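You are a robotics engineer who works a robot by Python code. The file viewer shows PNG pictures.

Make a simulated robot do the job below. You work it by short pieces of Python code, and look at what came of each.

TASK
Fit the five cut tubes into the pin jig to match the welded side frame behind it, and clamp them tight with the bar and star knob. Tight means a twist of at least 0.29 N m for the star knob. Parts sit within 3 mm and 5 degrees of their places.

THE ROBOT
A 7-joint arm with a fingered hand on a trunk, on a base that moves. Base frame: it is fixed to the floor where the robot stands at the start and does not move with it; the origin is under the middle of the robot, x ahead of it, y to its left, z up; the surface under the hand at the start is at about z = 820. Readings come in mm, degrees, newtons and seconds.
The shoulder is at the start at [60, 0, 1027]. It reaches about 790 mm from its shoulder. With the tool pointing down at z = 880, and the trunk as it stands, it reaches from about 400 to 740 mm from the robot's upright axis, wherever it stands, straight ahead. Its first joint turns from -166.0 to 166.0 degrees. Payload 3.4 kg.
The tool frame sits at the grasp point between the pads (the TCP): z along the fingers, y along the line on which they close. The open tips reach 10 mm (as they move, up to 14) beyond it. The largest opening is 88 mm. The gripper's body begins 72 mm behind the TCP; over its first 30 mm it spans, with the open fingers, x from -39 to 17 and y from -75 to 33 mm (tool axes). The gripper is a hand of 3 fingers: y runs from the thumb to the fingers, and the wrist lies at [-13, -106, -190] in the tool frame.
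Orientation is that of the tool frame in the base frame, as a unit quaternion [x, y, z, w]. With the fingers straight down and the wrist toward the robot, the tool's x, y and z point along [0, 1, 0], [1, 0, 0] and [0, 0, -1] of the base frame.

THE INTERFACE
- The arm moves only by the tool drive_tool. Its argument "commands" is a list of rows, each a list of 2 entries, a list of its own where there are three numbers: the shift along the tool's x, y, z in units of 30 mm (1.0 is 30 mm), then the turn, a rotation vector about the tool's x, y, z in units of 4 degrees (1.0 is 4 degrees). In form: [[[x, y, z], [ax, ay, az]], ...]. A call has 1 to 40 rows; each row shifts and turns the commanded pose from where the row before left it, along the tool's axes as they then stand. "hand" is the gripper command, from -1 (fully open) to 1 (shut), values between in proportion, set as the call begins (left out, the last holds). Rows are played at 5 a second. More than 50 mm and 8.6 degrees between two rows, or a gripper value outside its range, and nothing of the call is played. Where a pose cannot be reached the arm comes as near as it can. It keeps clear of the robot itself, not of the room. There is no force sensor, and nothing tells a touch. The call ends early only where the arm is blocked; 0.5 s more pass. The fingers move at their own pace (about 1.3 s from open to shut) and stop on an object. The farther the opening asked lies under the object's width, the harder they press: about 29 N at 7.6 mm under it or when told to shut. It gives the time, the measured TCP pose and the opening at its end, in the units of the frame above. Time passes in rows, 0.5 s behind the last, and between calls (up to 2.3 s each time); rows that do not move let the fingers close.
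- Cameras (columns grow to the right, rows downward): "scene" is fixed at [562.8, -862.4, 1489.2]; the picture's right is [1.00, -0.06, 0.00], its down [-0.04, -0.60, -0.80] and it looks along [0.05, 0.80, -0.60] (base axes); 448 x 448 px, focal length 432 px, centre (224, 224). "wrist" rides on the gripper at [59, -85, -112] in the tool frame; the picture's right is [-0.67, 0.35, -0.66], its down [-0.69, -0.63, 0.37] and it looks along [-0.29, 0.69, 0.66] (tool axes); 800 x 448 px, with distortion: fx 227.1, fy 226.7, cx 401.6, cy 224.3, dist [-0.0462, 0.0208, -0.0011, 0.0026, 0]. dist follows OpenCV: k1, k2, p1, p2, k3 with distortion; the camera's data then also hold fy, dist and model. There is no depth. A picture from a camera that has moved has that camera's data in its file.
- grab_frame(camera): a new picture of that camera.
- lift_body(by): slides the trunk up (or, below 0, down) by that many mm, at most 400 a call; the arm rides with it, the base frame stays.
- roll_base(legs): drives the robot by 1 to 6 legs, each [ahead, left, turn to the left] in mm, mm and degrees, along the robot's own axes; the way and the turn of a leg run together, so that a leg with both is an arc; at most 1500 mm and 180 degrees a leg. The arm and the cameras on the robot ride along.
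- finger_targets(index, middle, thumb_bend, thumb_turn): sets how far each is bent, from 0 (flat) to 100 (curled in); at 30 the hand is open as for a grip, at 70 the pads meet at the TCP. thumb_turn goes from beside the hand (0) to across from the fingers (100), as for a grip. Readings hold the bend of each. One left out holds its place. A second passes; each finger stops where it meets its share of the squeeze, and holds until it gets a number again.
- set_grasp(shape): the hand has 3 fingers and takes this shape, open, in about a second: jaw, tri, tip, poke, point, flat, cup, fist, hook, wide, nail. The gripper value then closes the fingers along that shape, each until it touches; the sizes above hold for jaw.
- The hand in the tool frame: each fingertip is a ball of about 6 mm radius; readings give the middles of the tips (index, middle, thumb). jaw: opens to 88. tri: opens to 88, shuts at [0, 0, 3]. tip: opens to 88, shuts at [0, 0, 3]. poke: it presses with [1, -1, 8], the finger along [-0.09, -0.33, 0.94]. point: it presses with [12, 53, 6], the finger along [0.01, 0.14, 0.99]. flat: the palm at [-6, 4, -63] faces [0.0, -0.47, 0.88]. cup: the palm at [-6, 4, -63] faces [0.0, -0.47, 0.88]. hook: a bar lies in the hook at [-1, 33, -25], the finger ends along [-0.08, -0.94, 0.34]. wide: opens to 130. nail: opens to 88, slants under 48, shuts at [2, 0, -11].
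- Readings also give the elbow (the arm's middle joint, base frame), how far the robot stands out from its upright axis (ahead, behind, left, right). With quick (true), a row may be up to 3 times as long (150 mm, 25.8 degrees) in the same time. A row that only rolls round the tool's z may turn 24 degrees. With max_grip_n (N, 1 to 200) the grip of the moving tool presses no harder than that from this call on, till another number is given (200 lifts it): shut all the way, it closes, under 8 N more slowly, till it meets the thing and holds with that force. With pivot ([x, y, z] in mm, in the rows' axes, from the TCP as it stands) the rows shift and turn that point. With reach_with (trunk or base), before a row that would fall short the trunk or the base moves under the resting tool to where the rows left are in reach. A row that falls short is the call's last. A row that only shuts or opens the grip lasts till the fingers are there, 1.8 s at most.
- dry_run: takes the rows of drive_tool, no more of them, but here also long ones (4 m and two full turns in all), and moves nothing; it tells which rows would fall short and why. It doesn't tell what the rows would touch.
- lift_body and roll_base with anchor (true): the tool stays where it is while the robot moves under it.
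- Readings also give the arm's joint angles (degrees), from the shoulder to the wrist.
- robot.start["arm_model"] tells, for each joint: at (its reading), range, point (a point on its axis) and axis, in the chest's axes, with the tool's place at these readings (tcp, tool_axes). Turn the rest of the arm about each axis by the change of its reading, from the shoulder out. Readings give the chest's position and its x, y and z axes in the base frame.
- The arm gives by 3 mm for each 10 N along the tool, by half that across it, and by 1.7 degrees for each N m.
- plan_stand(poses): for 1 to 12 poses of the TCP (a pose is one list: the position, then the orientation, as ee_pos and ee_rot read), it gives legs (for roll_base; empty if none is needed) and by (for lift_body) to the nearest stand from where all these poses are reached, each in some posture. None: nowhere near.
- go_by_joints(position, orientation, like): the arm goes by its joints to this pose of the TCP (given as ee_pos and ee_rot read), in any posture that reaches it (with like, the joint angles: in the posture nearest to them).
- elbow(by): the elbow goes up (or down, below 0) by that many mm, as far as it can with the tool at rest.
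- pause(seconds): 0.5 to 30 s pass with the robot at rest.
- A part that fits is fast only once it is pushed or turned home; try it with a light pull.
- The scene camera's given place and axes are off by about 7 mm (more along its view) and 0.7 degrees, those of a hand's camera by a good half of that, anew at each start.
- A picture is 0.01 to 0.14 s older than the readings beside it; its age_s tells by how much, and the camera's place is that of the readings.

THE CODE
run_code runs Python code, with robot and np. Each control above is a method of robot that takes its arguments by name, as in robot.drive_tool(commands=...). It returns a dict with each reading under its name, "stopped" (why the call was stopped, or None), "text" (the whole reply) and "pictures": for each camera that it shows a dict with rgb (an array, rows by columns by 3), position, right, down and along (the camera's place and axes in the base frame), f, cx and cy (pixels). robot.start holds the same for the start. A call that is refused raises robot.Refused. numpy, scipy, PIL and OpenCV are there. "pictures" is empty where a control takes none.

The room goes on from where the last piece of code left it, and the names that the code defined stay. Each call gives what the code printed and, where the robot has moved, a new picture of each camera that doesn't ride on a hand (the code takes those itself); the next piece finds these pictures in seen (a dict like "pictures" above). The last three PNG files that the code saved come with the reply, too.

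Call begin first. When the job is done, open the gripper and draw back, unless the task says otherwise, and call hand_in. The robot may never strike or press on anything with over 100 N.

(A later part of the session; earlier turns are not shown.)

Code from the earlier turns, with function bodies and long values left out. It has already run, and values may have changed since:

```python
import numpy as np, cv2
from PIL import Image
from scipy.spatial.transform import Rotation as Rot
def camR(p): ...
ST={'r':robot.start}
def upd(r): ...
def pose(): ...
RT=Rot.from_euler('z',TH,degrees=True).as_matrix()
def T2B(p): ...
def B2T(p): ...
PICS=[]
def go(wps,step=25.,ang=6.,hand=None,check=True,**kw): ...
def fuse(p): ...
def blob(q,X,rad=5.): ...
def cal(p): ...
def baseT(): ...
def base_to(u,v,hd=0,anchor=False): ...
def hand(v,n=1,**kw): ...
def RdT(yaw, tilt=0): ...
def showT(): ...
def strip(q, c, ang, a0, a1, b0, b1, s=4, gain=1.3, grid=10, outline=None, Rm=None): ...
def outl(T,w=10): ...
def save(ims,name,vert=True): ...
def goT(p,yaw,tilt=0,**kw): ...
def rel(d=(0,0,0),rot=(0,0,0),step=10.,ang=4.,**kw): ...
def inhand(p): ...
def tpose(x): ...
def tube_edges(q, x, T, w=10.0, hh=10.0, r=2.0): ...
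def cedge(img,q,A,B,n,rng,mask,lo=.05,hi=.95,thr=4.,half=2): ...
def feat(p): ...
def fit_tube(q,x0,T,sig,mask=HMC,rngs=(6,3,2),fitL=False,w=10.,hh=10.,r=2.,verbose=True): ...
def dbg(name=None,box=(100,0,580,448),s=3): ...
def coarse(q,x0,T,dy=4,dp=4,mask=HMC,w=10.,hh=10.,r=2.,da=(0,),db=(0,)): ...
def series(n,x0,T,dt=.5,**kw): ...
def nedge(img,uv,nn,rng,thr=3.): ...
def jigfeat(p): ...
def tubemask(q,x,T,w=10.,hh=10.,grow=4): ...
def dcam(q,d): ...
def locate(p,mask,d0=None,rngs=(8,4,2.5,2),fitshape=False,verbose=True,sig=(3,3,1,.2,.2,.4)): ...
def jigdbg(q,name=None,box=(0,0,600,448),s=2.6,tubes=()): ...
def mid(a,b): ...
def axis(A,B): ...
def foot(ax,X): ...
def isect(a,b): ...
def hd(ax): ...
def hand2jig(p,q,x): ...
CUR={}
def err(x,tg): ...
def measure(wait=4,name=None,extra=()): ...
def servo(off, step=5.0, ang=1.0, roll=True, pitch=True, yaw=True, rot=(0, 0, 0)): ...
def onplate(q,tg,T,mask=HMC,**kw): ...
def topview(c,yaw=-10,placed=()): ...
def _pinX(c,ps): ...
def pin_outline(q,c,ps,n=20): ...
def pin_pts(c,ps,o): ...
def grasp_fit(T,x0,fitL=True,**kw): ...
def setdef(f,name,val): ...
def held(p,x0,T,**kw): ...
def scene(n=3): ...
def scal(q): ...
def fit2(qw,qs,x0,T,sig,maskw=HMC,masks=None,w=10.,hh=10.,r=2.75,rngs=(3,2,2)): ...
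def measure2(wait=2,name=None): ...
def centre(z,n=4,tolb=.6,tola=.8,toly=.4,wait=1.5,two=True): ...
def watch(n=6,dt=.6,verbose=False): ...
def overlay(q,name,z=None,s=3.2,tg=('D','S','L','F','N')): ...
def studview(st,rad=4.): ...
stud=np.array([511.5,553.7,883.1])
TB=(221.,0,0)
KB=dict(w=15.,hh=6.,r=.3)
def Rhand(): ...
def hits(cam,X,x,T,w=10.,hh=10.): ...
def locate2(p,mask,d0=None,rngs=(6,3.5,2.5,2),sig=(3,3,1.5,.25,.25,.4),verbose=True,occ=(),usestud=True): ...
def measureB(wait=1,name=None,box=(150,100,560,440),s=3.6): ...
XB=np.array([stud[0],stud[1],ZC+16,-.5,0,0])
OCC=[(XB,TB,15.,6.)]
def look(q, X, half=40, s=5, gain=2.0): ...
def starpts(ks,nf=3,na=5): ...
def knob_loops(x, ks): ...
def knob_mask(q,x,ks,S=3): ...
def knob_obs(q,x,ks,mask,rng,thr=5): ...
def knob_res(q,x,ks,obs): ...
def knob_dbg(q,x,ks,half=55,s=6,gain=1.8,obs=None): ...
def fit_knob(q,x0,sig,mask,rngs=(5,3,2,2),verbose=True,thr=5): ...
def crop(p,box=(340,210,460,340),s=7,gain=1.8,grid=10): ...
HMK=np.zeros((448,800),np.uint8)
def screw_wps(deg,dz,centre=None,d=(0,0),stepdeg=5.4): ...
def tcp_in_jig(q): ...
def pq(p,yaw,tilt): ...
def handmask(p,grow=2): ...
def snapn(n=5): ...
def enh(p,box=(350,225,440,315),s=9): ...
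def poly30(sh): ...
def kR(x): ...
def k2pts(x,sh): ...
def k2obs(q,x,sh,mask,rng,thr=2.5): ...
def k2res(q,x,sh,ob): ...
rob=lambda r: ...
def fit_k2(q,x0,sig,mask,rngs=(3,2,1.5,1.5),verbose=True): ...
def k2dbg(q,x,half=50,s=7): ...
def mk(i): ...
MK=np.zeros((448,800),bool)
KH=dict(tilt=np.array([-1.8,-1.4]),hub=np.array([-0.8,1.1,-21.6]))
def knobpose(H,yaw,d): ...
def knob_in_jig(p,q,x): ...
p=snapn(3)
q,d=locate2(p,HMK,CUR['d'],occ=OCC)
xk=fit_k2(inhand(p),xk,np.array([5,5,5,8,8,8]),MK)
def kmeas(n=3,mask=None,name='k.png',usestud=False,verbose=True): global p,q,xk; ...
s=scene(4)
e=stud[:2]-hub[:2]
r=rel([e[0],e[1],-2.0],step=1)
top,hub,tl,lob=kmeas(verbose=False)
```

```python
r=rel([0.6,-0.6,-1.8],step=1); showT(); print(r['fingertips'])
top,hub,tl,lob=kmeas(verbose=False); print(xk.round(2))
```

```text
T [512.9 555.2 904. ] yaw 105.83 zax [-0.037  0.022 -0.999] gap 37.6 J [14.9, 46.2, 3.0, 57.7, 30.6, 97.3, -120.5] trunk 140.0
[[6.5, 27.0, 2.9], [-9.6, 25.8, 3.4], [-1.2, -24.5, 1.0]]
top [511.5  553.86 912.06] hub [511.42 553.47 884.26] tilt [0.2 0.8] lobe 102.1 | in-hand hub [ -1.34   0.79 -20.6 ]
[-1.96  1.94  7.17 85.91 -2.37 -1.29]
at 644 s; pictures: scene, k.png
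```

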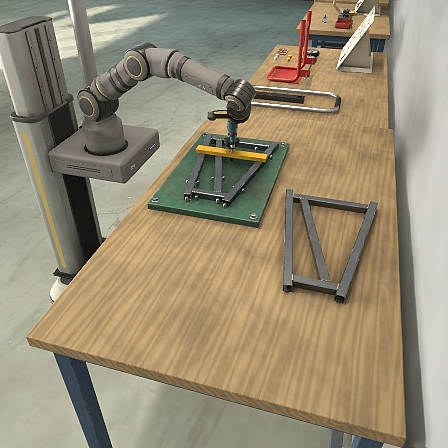

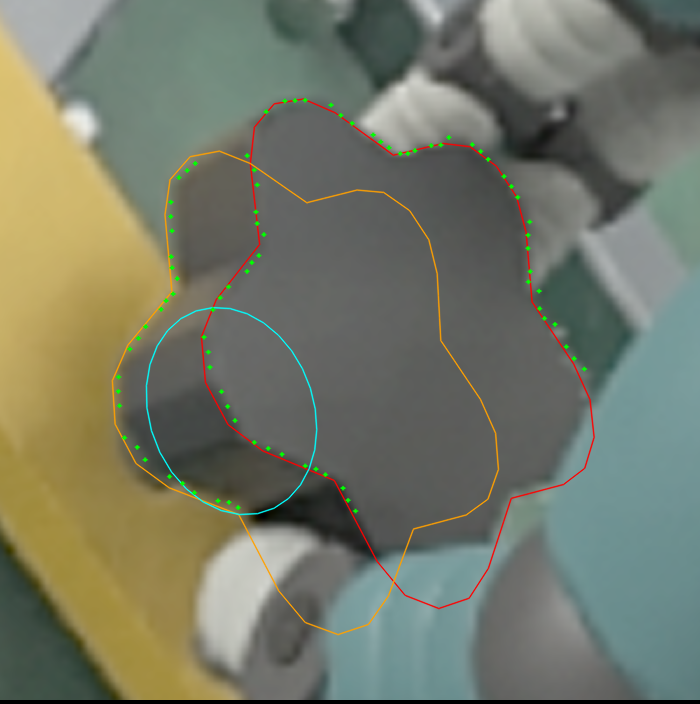

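```python
def nominal_hub(p,q,hubh):
    qi=inhand(p); M=camR(q).T@camR(qi); return B2T(q['position']+M@(T2B(hubh)-qi['position']))
def turn(deg,shift=(0,0,0),stepdeg=4.5,hubh=None):
    P,R=pose(); hubh=KH['hub'] if hubh is None else hubh
    c=P+R@RdT(90).T@T2B(hubh); n=int(np.ceil(abs(deg)/stepdeg-1e-6)); W=[]
    for k in range(1,n+1):
        Rz=Rot.from_euler('z',deg*k/n,degrees=True).as_matrix()
        W.append((c+Rz@(P-c)+T2B(np.array(shift,float))*k/n,Rz@R))
    return go(W,step=10,ang=8)
KH['hub']=np.array([-0.8,1.2,-21.7])
ims=[]
for i in range(2):
    nh=nominal_hub(p,q,KH['hub']); sh=np.r_[0.7*(stud[:2]-nh[:2]),-0.5]
    r=turn(-36,sh); showT(); print(r['fingertips'])
    top,hub,tl,lob=kmeas(verbose=False,name=None); print('   nominal',nominal_hub(p,q,KH['hub']).round(2),xk.round(1),'d',CUR['d'].round(1)); ims.append(k2dbg(inhand(p),xk,50,5))
save(ims,'k.png',False)
```

```text
T [510.8 552.9 901.8] yaw 69.95 zax [-0.01   0.036 -0.999] gap 37.7 J [16.6, 29.3, -0.1, 85.3, 41.8, 70.5, -103.4] trunk 140.0
[[6.5, 27.0, 2.9], [-9.2, 24.8, 2.9], [-1.5, -24.9, 0.6]]
top [510.41 553.93 907.66] hub [511.44 553.55 879.88] tilt [-2.1  0.8] lobe 67.6 | in-hand hub [ 1.00e-02  1.61e+00 -2.20e+01]
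   nominal [510.54 553.42 880.19] [-1.8  2.4  5.7 87.1 -1.7 -3.7] d [ 1.1 -1.5  0.5 -0.1  0.2  0.6]
T [511.  553.8 901.8] yaw 33.56 zax [ 0.016  0.041 -0.999] gap 37.7 J [11.8, 15.1, -3.1, 106.0, 47.7, 42.6, -80.1] trunk 140.0
[[6.5, 27.0, 2.9], [-9.2, 24.8, 2.9], [-1.5, -24.9, 0.6]]
top [511.27 555.74 906.63] hub [512.15 554.71 878.86] tilt [-1.8  2.1] lobe 30.8 | in-hand hub [  0.37   1.76 -22.2 ]
   nominal [511.03 555.35 879.38] [-1.7  2.5  5.5 87.1 -1.5 -4.3] d [ 0.3 -0.6 -1.2 -0.   0.1  0.1]
at 648 s; pictures: scene, k.png
```

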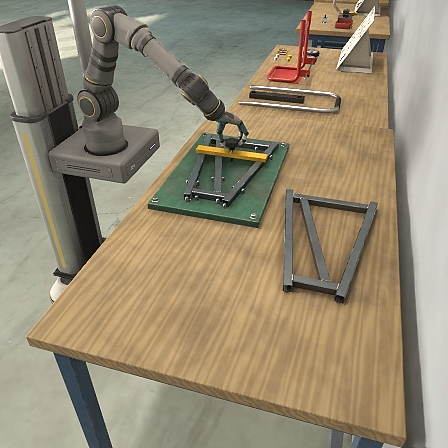

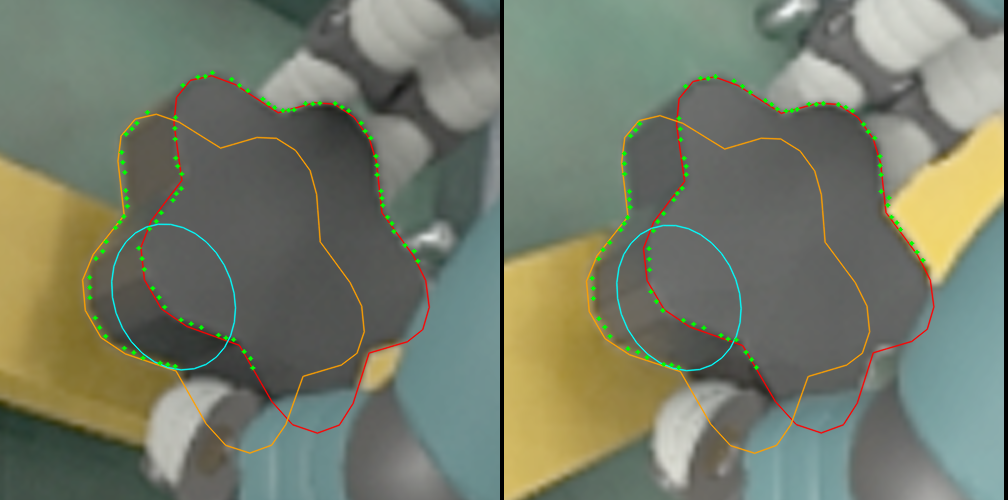

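```python
r=rel([0.2,-1.8,-1.5],step=1); showT(); print(r['fingertips'])
top,hub,tl,lob=kmeas(verbose=False); print('   nominal',nominal_hub(p,q,KH['hub']).round(2),xk.round(1),'d',CUR['d'].round(1))
Image.fromarray(p['rgb']).save('w.png')
```

```text
T [510.3 552.  900.5] yaw 33.63 zax [ 0.011  0.039 -0.999] gap 37.7 J [12.1, 15.5, -3.1, 106.0, 48.0, 42.5, -80.7] trunk 140.0
[[6.0, 27.8, 2.8], [-10.7, 25.3, 4.5], [-1.7, -24.7, 0.8]]
top [511.38 554.17 904.51] hub [511.05 554.05 876.72] tilt [0.7 0.2] lobe 30.5 | in-hand hub [ -0.92   1.03 -21.49]
   nominal [511.25 554.05 876.51] [-1.6  2.3  6.3 86.9 -2.5 -1.4] d [ 0.  -0.2 -1.8  0.   0.  -0.1]
at 649 s; pictures: scene, k.png, w.png
```

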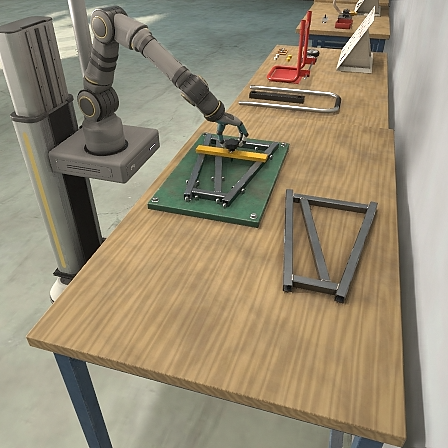

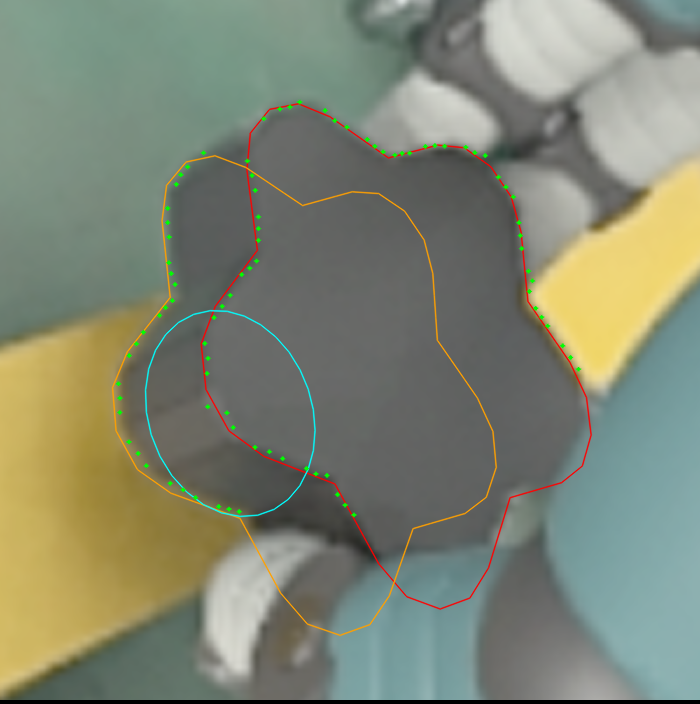

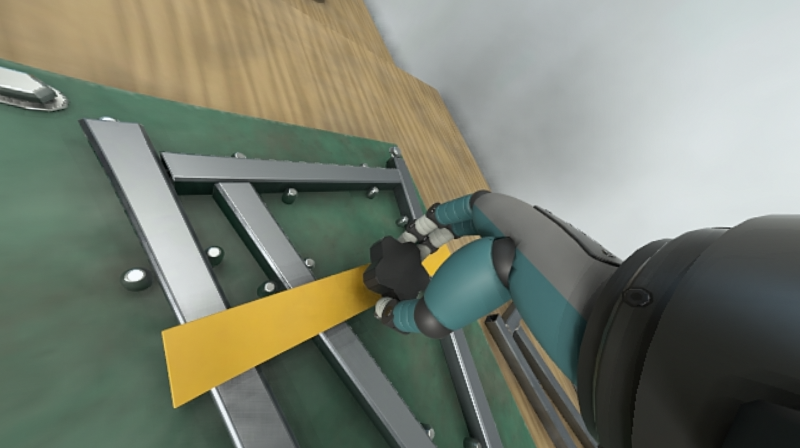

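```python
def rep(**k):
    global top,hub,tl,lob
    top,hub,tl,lob=kmeas(verbose=False,**k); print('   nominal',nominal_hub(p,q,KH['hub']).round(2),xk.round(1),'d',CUR['d'].round(1),ST['r']['fingertips'])
r=rel([0.1,-0.3,-1.5],step=1); showT(); rep()
```

```text
T [510.5 551.2 898.8] yaw 33.56 zax [ 0.011  0.039 -0.999] gap 37.5 J [12.1, 15.6, -3.0, 106.0, 48.1, 42.4, -80.7] trunk 140.0
top [511.13 554.03 904.84] hub [510.63 553.89 877.05] tilt [1.  0.3] lobe 30.1 | in-hand hub [ -1.13   0.79 -20.72]
   nominal [511.17 553.87 876.08] [-1.7  2.2  7.  86.5 -3.  -1.1] d [-0.2  1.  -0.7  0.  -0.1 -0.2] [[7.1, 27.5, 2.8], [-9.0, 26.2, 3.3], [-1.7, -24.7, 0.8]]
at 650 s; pictures: scene, k.png
```

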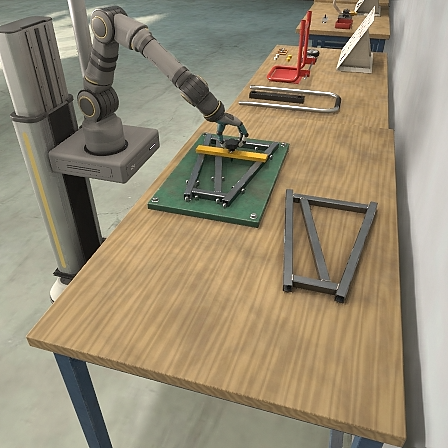

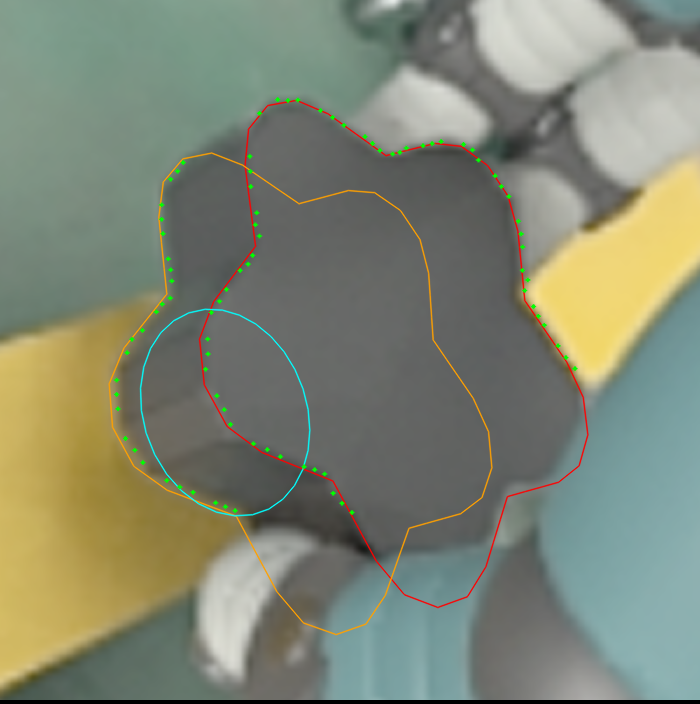

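```python
ims=[]
for i in range(3):
    nh=nominal_hub(p,q,KH['hub']); sh=np.r_[0.7*(stud[:2]-nh[:2]),np.clip((hub[2]-1.2)-nh[2],-1,1)*.7]
    r=turn(-46,sh)
    if r is None: break
    showT(); rep(name=None); ims.append(k2dbg(inhand(p),xk,50,5))
save(ims,'k.png',False); Image.fromarray(p['rgb']).save('w.png')
```

```text
T [509.9 552.5 898.8] yaw -12.28 zax [ 0.038  0.02  -0.999] gap 37.5 J [-19.9, 7.6, -23.5, 117.2, -5.2, 17.4, 14.1] trunk 140.0
top [511.3  554.25 904.57] hub [511.01 554.42 876.78] tilt [ 0.6 -0.4] lobe -10.3 | in-hand hub [ -1.22   0.96 -21.47]
   nominal [511.16 553.97 876.54] [-1.8  2.1  6.3 91.9 -2.4 -1.2] d [-0.2  0.1 -0.9 -0.   0.1 -0. ] [[11.2, 26.4, 2.3], [-9.7, 24.9, 3.3], [-4.0, -24.2, 0.8]]
T [508.  554.4 899. ] yaw -58.21 zax [ 0.036 -0.014 -0.999] gap 37.5 J [-50.1, 21.2, -46.5, 106.1, -27.9, 43.9, 83.6] trunk 140.0
top [511.8  554.3  904.67] hub [512.32 554.51 876.87] tilt [-1.1 -0.4] lobe -51.2 | in-hand hub [ -1.83   1.43 -21.26]
   nominal [511.35 554.15 876.39] [-2.   2.1  6.5 96.4 -1.4 -0.4] d [-0.9 -0.4 -0.3  0.2 -0.2  0.5] [[12.0, 26.6, 1.8], [-7.5, 25.9, 3.6], [-5.2, -24.4, 0.9]]
T [510.8 557.5 898.9] yaw -104.25 zax [ 0.016 -0.037 -0.999] gap 37.5 J [-42.2, 42.2, -46.1, 78.8, -8.8, 79.3, 108.3] trunk 140.0
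top [512.15 554.22 904.84] hub [512.16 554.5  877.04] tilt [-0.  -0.6] lobe -100.6 | in-hand hub [ -1.06   0.83 -20.76]
   nominal [511.83 554.16 876.1 ] [-2.   2.   7.  93.7 -2.4 -1.9] d [-0.7 -0.7 -0.2 -0.  -0.3 -0.1] [[12.0, 26.6, 1.8], [-9.9, 24.7, 4.3], [-5.2, -24.4, 0.9]]
at 659 s; pictures: scene, k.png, w.png
```

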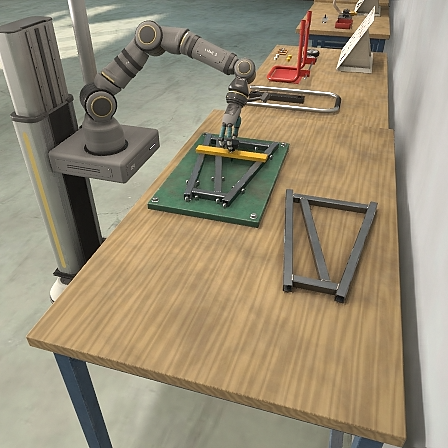

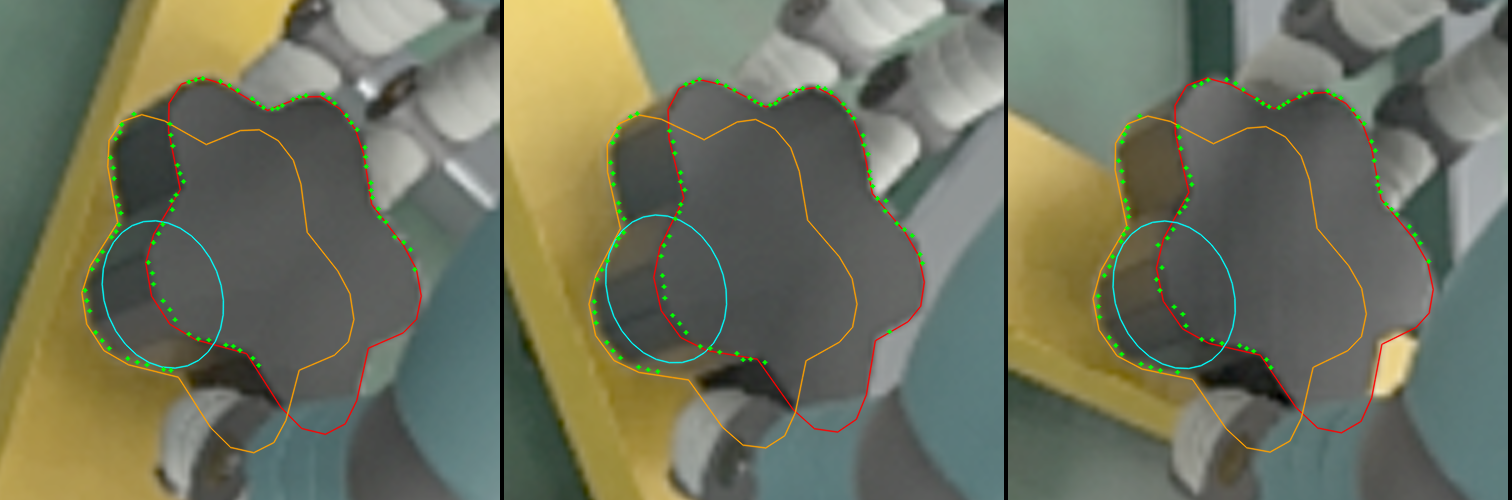

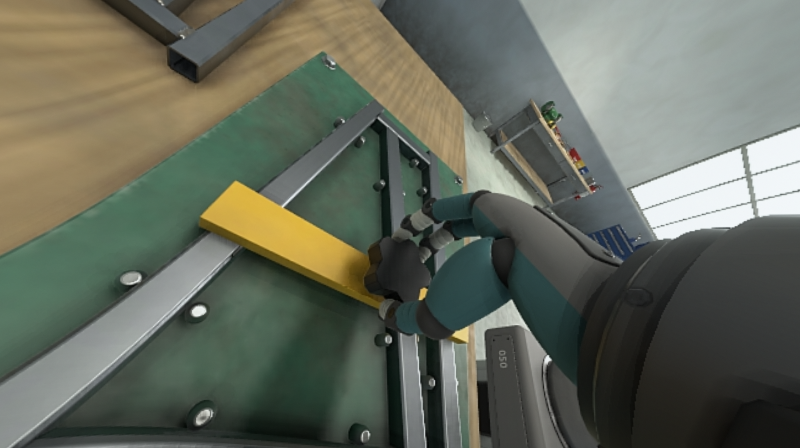

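```python
r=rel([0,0,3.5],step=1); showT(); rep()
print(XB,TB,KB)
xb=fit_tube(q,XB,TB,mask=HMK,**KB) if 0 else None
```

```text
T [510.3 557.4 899.3] yaw -104.36 zax [ 0.016 -0.037 -0.999] gap 37.5 J [-42.2, 42.1, -46.1, 78.8, -8.8, 79.5, 108.3] trunk 140.0
top [512.33 554.36 905.19] hub [512.64 554.66 877.4 ] tilt [-0.6 -0.6] lobe -100.3 | in-hand hub [ -1.95   0.49 -20.95]
   nominal [511.36 554.23 876.64] [-2.5  1.7  6.8 94.1 -2.6 -1.2] d [-0.5 -0.8 -0.5 -0.  -0.3 -0.1] [[12.0, 26.6, 1.8], [-9.3, 25.8, 3.2], [-4.1, -23.8, 1.0]]
[ 5.1150e+02  5.5370e+02  8.6495e+02 -5.0000e-01  0.0000e+00  0.0000e+00] (221.0, 0, 0) {'w': 15.0, 'hh': 6.0, 'r': 0.3}
(q, x0, T, sig, mask=array([[0, 0, 0, ..., 0, 0, 0],
       [0, 0, 0, ..., 0, 0, 0],
       [0, 0, 0, ..., 0, 0, 0],
       ...,
       [0, 0, 0, ..., 1, 1, 1],
       [0, 0, 0, ..., 1, 1, 1],
       [0, 0, 0, ..., 1, 1, 1]], shape=(448, 800), dtype=uint8), rngs=(6, 3, 2), fitL=False, w=10.0, hh=10.0, r=2.75, verbose=True)
at 660 s; pictures: scene, k.png
```

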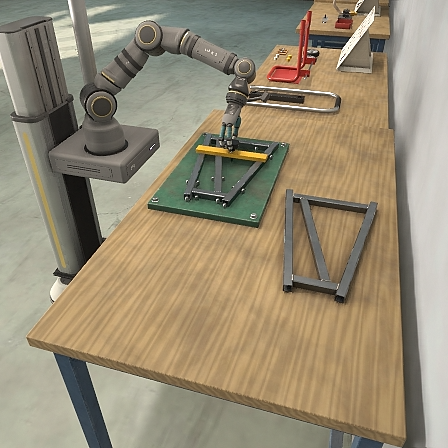

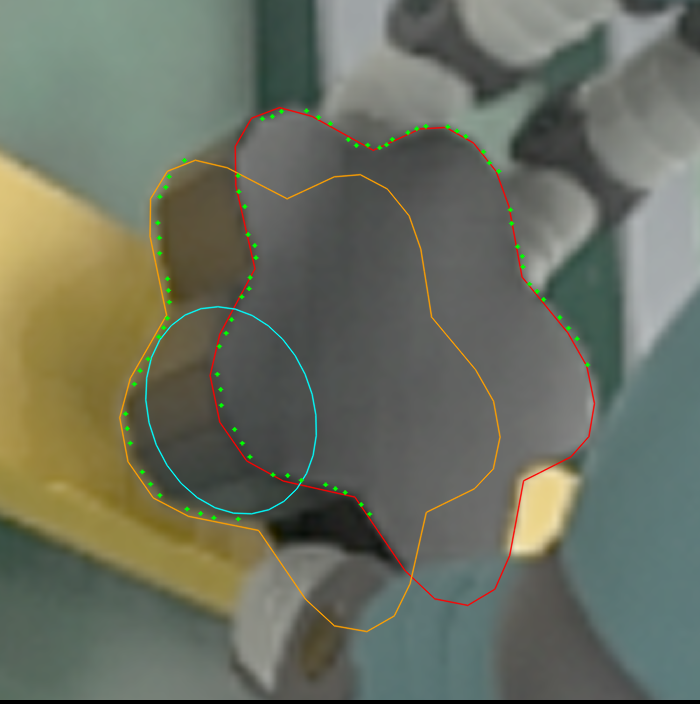

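```python
r=rel([0,0,3.],step=1); showT(); rep()
xb=fit_tube(q,XB,TB,np.array([2,2,.3,4,.1,.1]),mask=HMK,**KB)
```

```text
T [508.5 556.6 899.9] yaw -104.36 zax [ 0.014 -0.037 -0.999] gap 37.5 J [-42.2, 42.1, -46.2, 78.8, -8.8, 79.6, 108.2] trunk 140.0
top [512.12 554.19 904.92] hub [512.15 554.4  877.12] tilt [-0.1 -0.4] lobe -100.8 | in-hand hub [ -1.56   0.64 -21.52]
   nominal [511.28 554.04 876.94] [-2.4  1.7  6.2 93.7 -2.3 -1.7] d [ 0.2 -0.6 -0.7 -0.  -0.3 -0.1] [[12.0, 26.6, 1.8], [-9.3, 25.3, 3.4], [-4.1, -23.8, 1.0]]
tube [511.89, 552.82, 865.27, -0.96, -0.02, 0.0, 221.0] n [19, 24, 3, 7, 7, 7] med 0.17
at 660 s; pictures: scene, k.png
```

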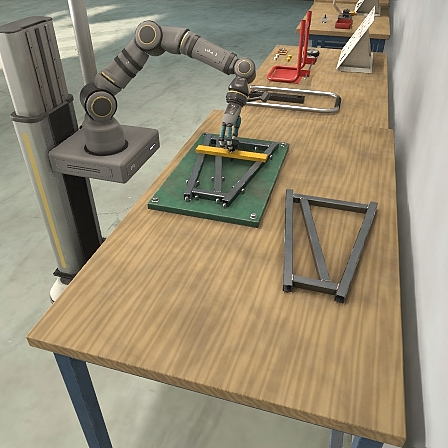

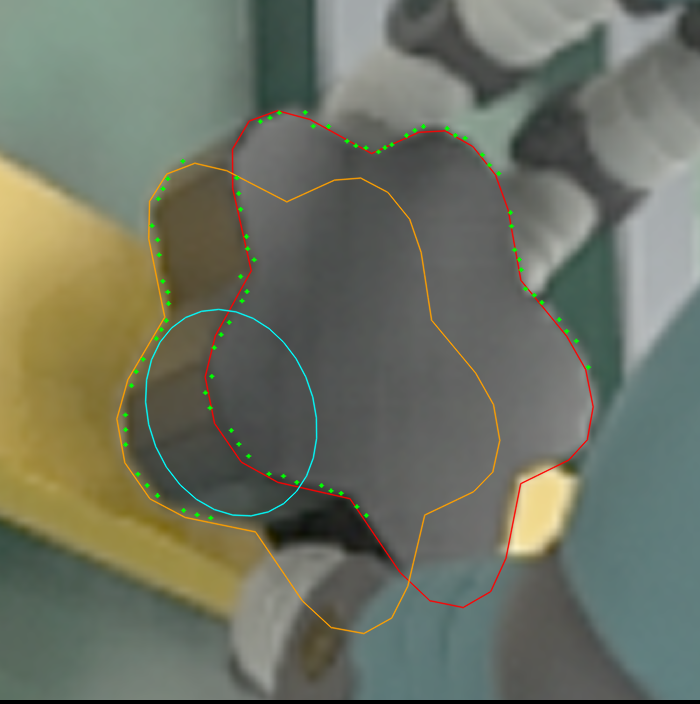

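```python
r=upd(robot.finger_targets(index=50,middle=50,thumb_bend=50)); showT()
r=upd(robot.finger_targets(index=40,middle=40,thumb_bend=41)); showT(); rep()
Image.fromarray(p['rgb']).save('w.png')
```

```text
T [511.  556.7 903.2] yaw -104.11 zax [ 0.016 -0.039 -0.999] gap 42.3 J [-42.2, 41.9, -46.3, 78.4, -9.0, 79.8, 107.9] trunk 140.0
T [510.6 557.1 903.1] yaw -104.11 zax [ 0.016 -0.039 -0.999] gap 63.0 J [-42.2, 41.9, -46.3, 78.4, -9.0, 79.9, 107.9] trunk 140.0
top [512.24 554.21 905.36] hub [512.6  554.92 877.57] tilt [-0.7 -1.5] lobe -100.6 | in-hand hub [ -0.66   0.18 -24.67]
   nominal [512.42 554.02 880.57] [-1.4  1.8  3.1 93.6 -3.4 -1.5] d [-0.7 -0.9 -0.2  0.1 -0.4 -0.2] [[5.3, 38.8, 3.5], [-9.8, 39.2, 2.9], [-5.0, -38.1, 1.3]]
at 663 s; pictures: scene, k.png, w.png
```

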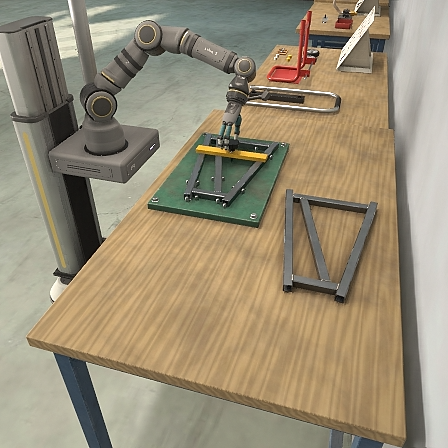

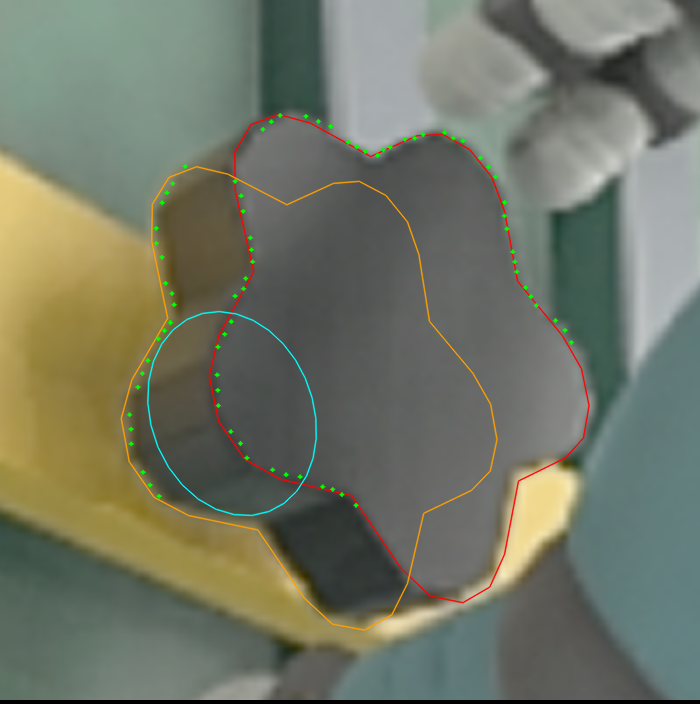

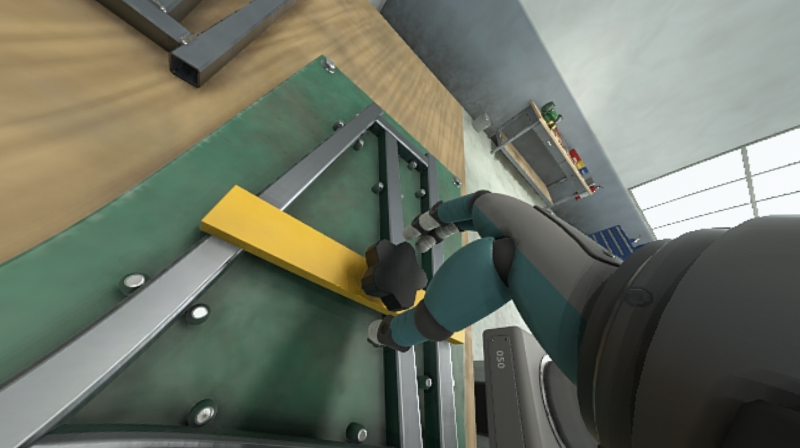

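```python
def yawT():
    P,R=pose(); Rt=RT.T@R; return np.degrees(np.arctan2(Rt[1,1],Rt[0,1]))
KN=dict(lob=lob,top=905.0,tot=0.)
def kfit(x0,name=None):
    global xk
    xk=np.array(x0,float); t=kmeas(verbose=False,name=name); return t
def grip_pose(yaw,ztop,d,ab=(-1.0,1.8),zin=5.0):
    R=RdT(yaw); return T2B(np.r_[stud[:2],ztop-zin]-d[:3])-R@RdT(90).T@T2B(np.r_[ab,0]),R
def rewind(ymax=108):
    global top,hub,tl,lob
    y0=yawT(); y1=KN['lob']+72*np.floor((ymax-KN['lob'])/72); y1=min(y1,106)
    n=int(np.ceil(abs(y1-y0)/7.5)); d=np.array([0,-.3,-.5])
    r=go([grip_pose(y0+(y1-y0)*k/n,KN['top'],d) for k in range(1,n+1)],step=10,ang=8.4)
    if r is None: return None
    lo=(KN['lob']-y1+36)%72-36
    top,hub,tl,lob=kfit([-1,1.8,5,90+lo,0,0]); showT()
    e=xk[:3]-[-1,1.8,5]; P,R=pose()
    if np.linalg.norm(e)>1.3:
        go([(P+R@RdT(90).T@T2B(e),R)],step=3,check=False); top,hub,tl,lob=kfit(xk-np.r_[e,0,0,0]); showT()
    print('  in-hand',xk.round(1)); KN['lob']=lob
    return r
def stroke(deg,feed=1.5):
    global top,hub,tl,lob
    y0=yawT(); l0=KN['lob']
    P,R=pose(); c=P+R@RdT(90).T@T2B(np.r_[KN['ax'],0]); n=int(np.ceil(abs(deg)/5.4-1e-6)); W=[]
    for k in range(1,n+1):
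        Rz=Rot.from_euler('z',deg*k/n,degrees=True).as_matrix(); W.append((c+Rz@(P-c)+[0,0,feed*deg/360*k/n],Rz@R))
    r=go(W,step=10,ang=8)
    if r is None: return None
    showT(); top,hub,tl,lob=kfit(xk); print('  in-hand',xk.round(1),r['fingertips'],r['bend'])
    dl=(lob-(l0+deg)+36)%72-36; KN['lob']=lob; KN['tot']+=deg+dl; print('  lag %.1f total %.0f'%(dl,KN['tot']))
    return r
def grip(v=(54,54,57)):
    global top,hub,tl,lob
    KN['ax']=xk[:2].copy()
    upd(robot.finger_targets(index=48,middle=48,thumb_bend=49))
    r=upd(robot.finger_targets(index=v[0],middle=v[1],thumb_bend=v[2])); showT()
    top,hub,tl,lob=kfit(xk); print('  in-hand',xk.round(1),r['fingertips'],r['bend']); KN['lob']=lob
print(KN)
r=rewind(116)
save([k2dbg(inhand(p),xk)],'k.png')
```

```text
{'lob': np.float64(-100.64347636928785), 'top': 905.0, 'tot': 0.0}
top [511.64 552.9  904.87] hub [511.61 552.17 877.08] tilt [0.1 1.5] lobe 115.5 | in-hand hub [  0.13   2.38 -23.06]
T [511.5 552.  900.7] yaw 106.32 zax [-0.005  0.003 -1.   ] gap 62.4 J [14.6, 43.9, 2.1, 61.7, 30.2, 94.3, -122.7] trunk 140.0
top [511.87 552.25 905.51] hub [511.91 551.4  877.72] tilt [-0.1  1.7] lobe 115.2 | in-hand hub [  0.     1.71 -22.71]
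T [512.3 552.7 901.5] yaw 106.20 zax [-0.005  0.003 -1.   ] gap 62.4 J [14.5, 44.1, 2.1, 61.3, 30.2, 94.4, -122.4] trunk 140.0
  in-hand [ 0.   2.5  5.1 99.1 -1.6  0.1]
at 670 s; pictures: scene, k.png
```

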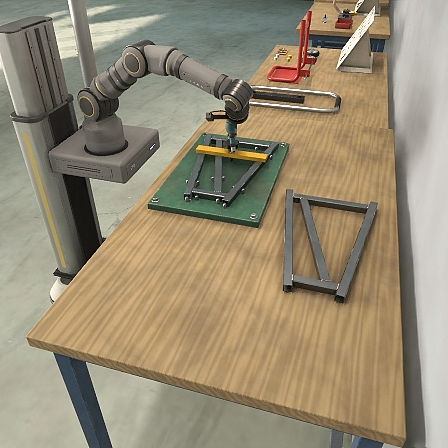

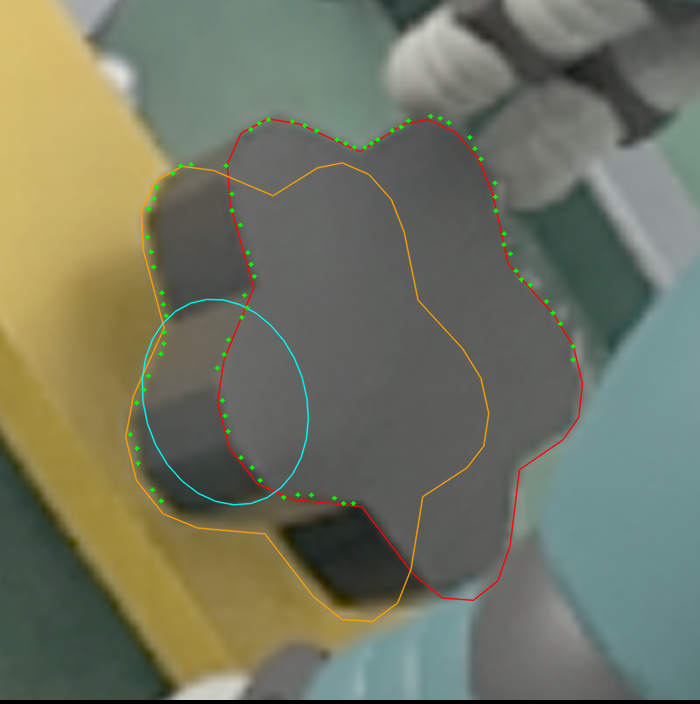

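```python
grip(); ims=[k2dbg(inhand(p),xk,50,5)]
for i in range(2):
    r=stroke(-106); ims.append(k2dbg(inhand(p),xk,50,5))
save(ims,'k.png',False)
```

```text
T [513.1 554.  901.3] yaw 106.20 zax [-0.003  0.001 -1.   ] gap 39.4 J [14.3, 44.0, 2.2, 61.4, 30.3, 94.3, -122.4] trunk 140.0
top [511.74 552.9  905.03] hub [512.27 552.1  877.24] tilt [-1.1  1.6] lobe 114.7 | in-hand hub [ -0.53  -0.33 -23.73]
  in-hand [-0.9  0.6  4.  98.4 -1.9 -0.9] [[5.2, 27.4, 3.7], [-9.3, 25.0, 4.1], [-2.9, -26.8, 3.3]] [50.0, 53.0, 55.0, 100.0]
T [510.2 555.2 901. ] yaw 0.31 zax [ 0.005  0.004 -1.   ] gap 39.5 J [-10.2, 8.3, -16.5, 114.8, 18.0, 20.9, -21.0] trunk 140.0
top [510.61 554.52 904.77] hub [510.38 554.76 876.97] tilt [ 0.5 -0.5] lobe 11.0 | in-hand hub [  0.16   0.03 -23.04]
  in-hand [  0.3   0.3   4.8 100.8  -0.5   0.2] [[5.2, 27.4, 3.7], [-9.4, 25.3, 3.1], [-3.6, -25.6, 3.2]] [50.0, 52.0, 56.0, 100.0]
  lag 2.3 total -104
T [511.9 555.1 901.7] yaw -105.90 zax [-0.004 -0.01  -1.   ] gap 39.2 J [-39.0, 42.9, -44.1, 75.4, -7.7, 82.4, 107.4] trunk 140.0
top [512.88 554.32 904.73] hub [512.65 555.43 876.95] tilt [ 0.5 -2.3] lobe -94.0 | in-hand hub [  0.59   0.07 -23.25]
  in-hand [  0.    1.4   4.5 101.9  -2.7  -1.1] [[5.0, 28.1, 3.9], [-8.0, 25.5, 4.7], [-1.7, -25.7, 3.8]] [50.0, 51.0, 58.0, 100.0]
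  lag 1.0 total -209
at 681 s; pictures: scene, k.png
```

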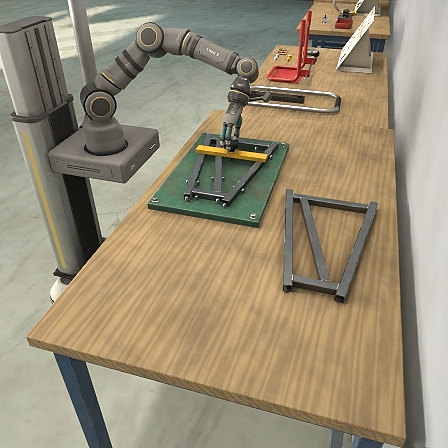

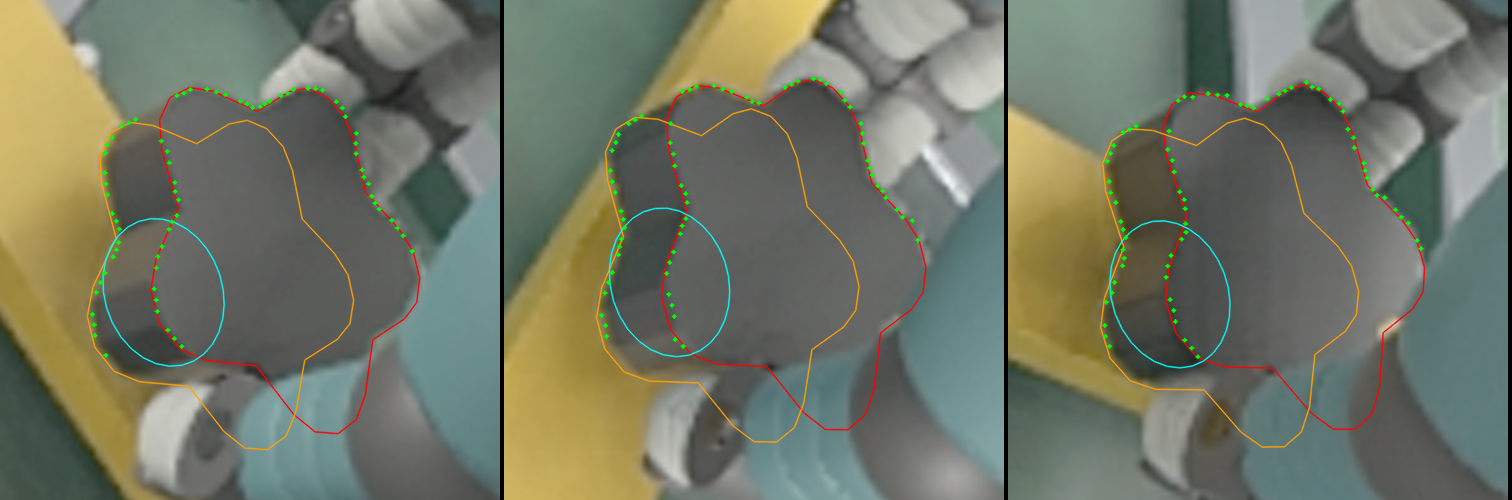

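```python
def release():
    global top,hub,tl,lob
    y0=yawT(); z0=pose()[0][2]
    upd(robot.finger_targets(index=41,middle=41,thumb_bend=42)); print('  release: yaw spring %.2f, z spring %.1f'%(yawT()-y0,pose()[0][2]-z0))
    top,hub,tl,lob=kfit(xk); KN['lob']=lob
    xj=fit_k2(q,[stud[0],stud[1],top[2],lob,0,0],np.array([.01,.01,5,5,.01,.01]),MK,verbose=False); print('  on-axis top z %.2f'%xj[2]); return xj[2]
z=release()
KN['top']=904.5
r=rewind(116); grip(); ims=[k2dbg(inhand(p),xk,50,5)]
for i in range(2):
    r=stroke(-106); ims.append(k2dbg(inhand(p),xk,50,5))
z=release()
save(ims,'k.png',False)
```

```text
release: yaw spring 0.11, z spring -1.8
top [512.65 554.43 904.95] hub [512.7  555.07 877.15] tilt [-0.1 -1.3] lobe -94.7 | in-hand hub [  0.87   2.76 -22.75]
  on-axis top z 903.35
top [511.7  553.59 903.17] hub [511.73 553.27 875.37] tilt [-0.   0.7] lobe 49.6 | in-hand hub [ -0.16   2.98 -24.2 ]
T [510.4 552.1 899.6] yaw 49.27 zax [ 0.001 -0.004 -1.   ] gap 60.5 J [12.0, 20.3, -4.0, 98.4, 44.9, 53.5, -90.8] trunk 140.0
top [511.6  553.51 903.61] hub [511.13 553.08 875.82] tilt [1.  0.9] lobe 49.6 | in-hand hub [ -0.71   1.37 -22.97]
T [510.8 553.3 899. ] yaw 49.17 zax [ 0.002 -0.002 -1.   ] gap 60.5 J [11.9, 20.5, -4.0, 98.4, 44.9, 53.3, -90.7] trunk 140.0
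  in-hand [-0.7  1.9  4.8 90.4 -1.   0.1]
T [513.4 555.1 898.9] yaw 49.17 zax [ 0.002 -0.002 -1.   ] gap 37.7 J [11.8, 20.6, -3.9, 98.1, 44.9, 53.3, -90.5] trunk 140.0
top [512.25 553.47 902.75] hub [512.5  553.55 874.95] tilt [-0.5 -0.2] lobe 49.6 | in-hand hub [ -0.29   1.09 -24.13]
  in-hand [-0.4  0.8  3.7 90.3  0.7 -0.3] [[5.9, 24.7, 3.3], [-9.4, 22.9, 3.3], [-0.8, -28.6, 3.0]] [52.0, 54.0, 55.0, 100.0]
T [510.8 552.3 899.5] yaw -56.80 zax [ 0.  0. -1.] gap 37.7 J [-47.6, 21.3, -44.9, 104.3, -25.2, 45.1, 78.6] trunk 140.0
top [511.73 554.43 903.89] hub [511.17 554.74 876.1 ] tilt [ 1.2 -0.7] lobe -59.7 | in-hand hub [ -0.94  -1.83 -22.65]
  in-hand [-1.3 -1.3  5.1 86.8 -1.1 -0.8] [[3.8, 24.2, 3.5], [-9.3, 22.7, 3.2], [-0.7, -27.8, 3.3]] [53.0, 55.0, 55.0, 100.0]
  lag -3.3 total -318
DRY: would fall short: row 19, 20 (row 19: joint 6 at its end (1 is at the shoulder); short by 3.0 mm and 3.0 degrees; the last pose is in reach with the trunk moved by 50.0 mm; with reach_with the robot looks for a place from which the rows are in reach)
fingertips at the last pose, as now bent (base frame): [[650.0, 343.0, 896.0], [651.0, 356.0, 897.0], [702.0, 345.0, 896.0]]
  release: yaw spring -0.00, z spring 1.2
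top [511.86 554.6  903.5 ] hub [511.74 554.95 875.7 ] tilt [ 0.2 -0.7] lobe -59.1 | in-hand hub [ -0.21   2.1  -23.58]
  on-axis top z 902.36
at 695 s; pictures: scene, k.png
```

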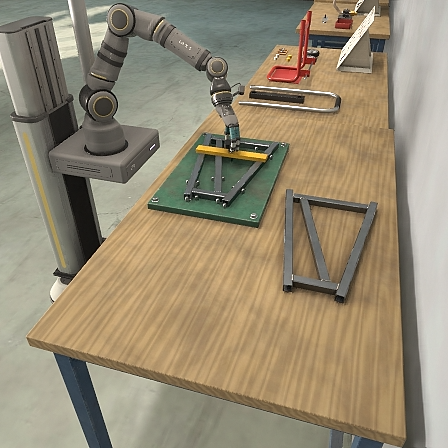

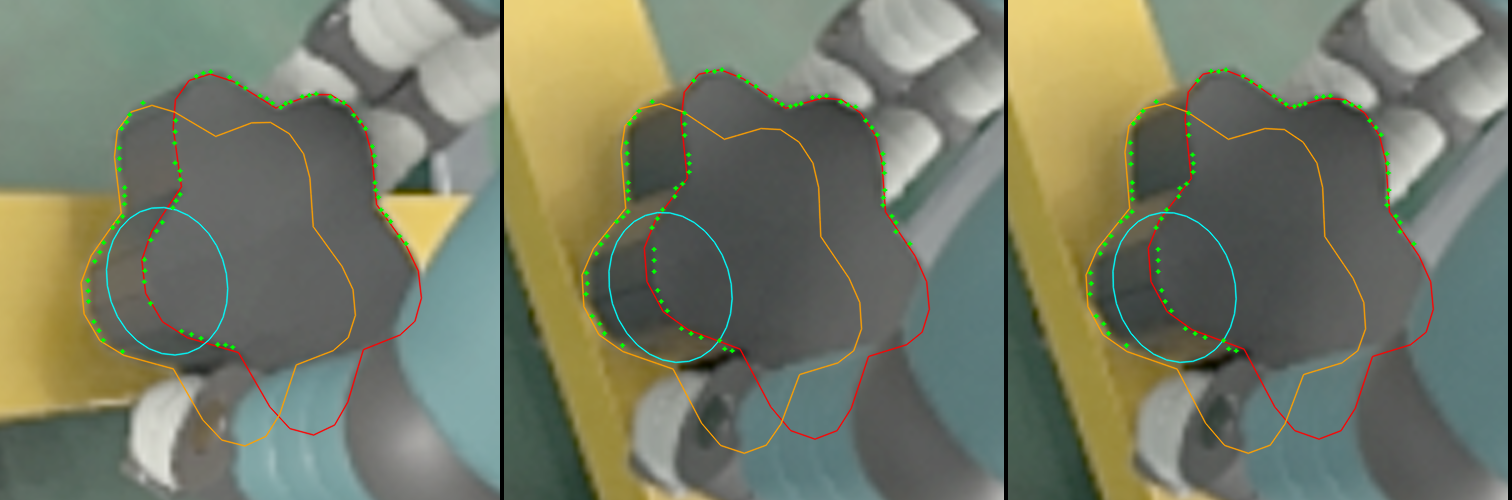

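```python
def cycle(nseg=2,end=-108):
    r=rewind(124)
    if r is None: return False
    grip(); ims=[k2dbg(inhand(p),xk,50,4)]; tot=end-yawT(); ok=True
    for i in range(nseg):
        t0=KN['tot']; r=stroke(tot/nseg); ims.append(k2dbg(inhand(p),xk,50,4))
        if r is None or abs(KN['tot']-t0-tot/nseg)>8: ok=False; break
    if ok: z=release(); KN['top']=(z+top[2])/2
    save(ims,'k.png',False); return ok
KN['top']=903.2
print(cycle(2),KN)
```

```text
top [511.79 552.95 902.69] hub [512.4  552.76 874.89] tilt [-1.3  0.4] lobe 84.9 | in-hand hub [  0.43   1.62 -22.27]
T [512.8 553.9 897.3] yaw 85.03 zax [ 0.    -0.002 -1.   ] gap 60.4 J [16.4, 34.8, 1.8, 76.9, 36.0, 78.7, -111.2] trunk 140.0
  in-hand [-0.2  1.7  5.5 90.  -0.1 -1.4]
T [512.5 555.5 898. ] yaw 85.14 zax [-0.001 -0.004 -1.   ] gap 37.6 J [16.2, 34.8, 1.8, 76.8, 36.0, 78.7, -111.1] trunk 140.0
top [511.58 552.98 902.82] hub [512.24 552.67 875.03] tilt [-1.3  0.6] lobe 84.2 | in-hand hub [ -0.09   0.15 -22.25]
  in-hand [-0.8  0.3  5.5 89.1 -0.3 -1.4] [[4.7, 24.9, 2.7], [-9.0, 23.1, 3.3], [-0.3, -27.9, 2.8]] [53.0, 54.0, 54.0, 100.0]
T [512.4 553.1 897.6] yaw -11.75 zax [-0.005  0.007 -1.   ] gap 37.4 J [-19.5, 9.0, -22.8, 114.7, -4.7, 20.7, 12.9] trunk 140.0
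top [510.87 554.61 903.54] hub [510.17 554.76 875.75] tilt [ 1.5 -0.3] lobe -14.0 | in-hand hub [ -0.6   -1.92 -21.1 ]
  in-hand [-0.7 -1.4  6.7 87.4 -1.  -0.2] [[3.8, 23.2, 2.8], [-10.6, 22.8, 2.8], [-0.3, -27.9, 2.8]] [53.0, 55.0, 54.0, 100.0]
  lag -1.6 total -416
T [510.8 554.2 897.5] yaw -107.82 zax [ 0.002 -0.002 -1.   ] gap 37.4 J [-38.2, 43.4, -43.8, 75.0, -6.9, 82.9, 109.0] trunk 140.0
top [512.72 554.49 903.05] hub [512.42 554.92 875.25] tilt [ 0.6 -0.9] lobe -109.6 | in-hand hub [  0.89  -1.16 -21.25]
  in-hand [ 0.3 -0.8  6.5 88.2 -0.8 -1.3] [[4.5, 25.4, 3.4], [-10.6, 22.8, 2.8], [-1.9, -28.0, 2.6]] [53.0, 54.0, 54.0, 100.0]
  lag 0.9 total -512
  release: yaw spring 0.00, z spring 0.4
top [512.38 554.2  902.83] hub [512.37 554.62 875.03] tilt [ 0.  -0.9] lobe -109.8 | in-hand hub [  2.35   2.46 -22.2 ]
  on-axis top z 901.63
True {'lob': np.float64(-109.76937160695203), 'top': np.float64(902.2298440945661), 'tot': np.float64(-511.8337664715548), 'ax': array([-0.22515587,  1.67416393])}
at 710 s; pictures: scene, k.png
```

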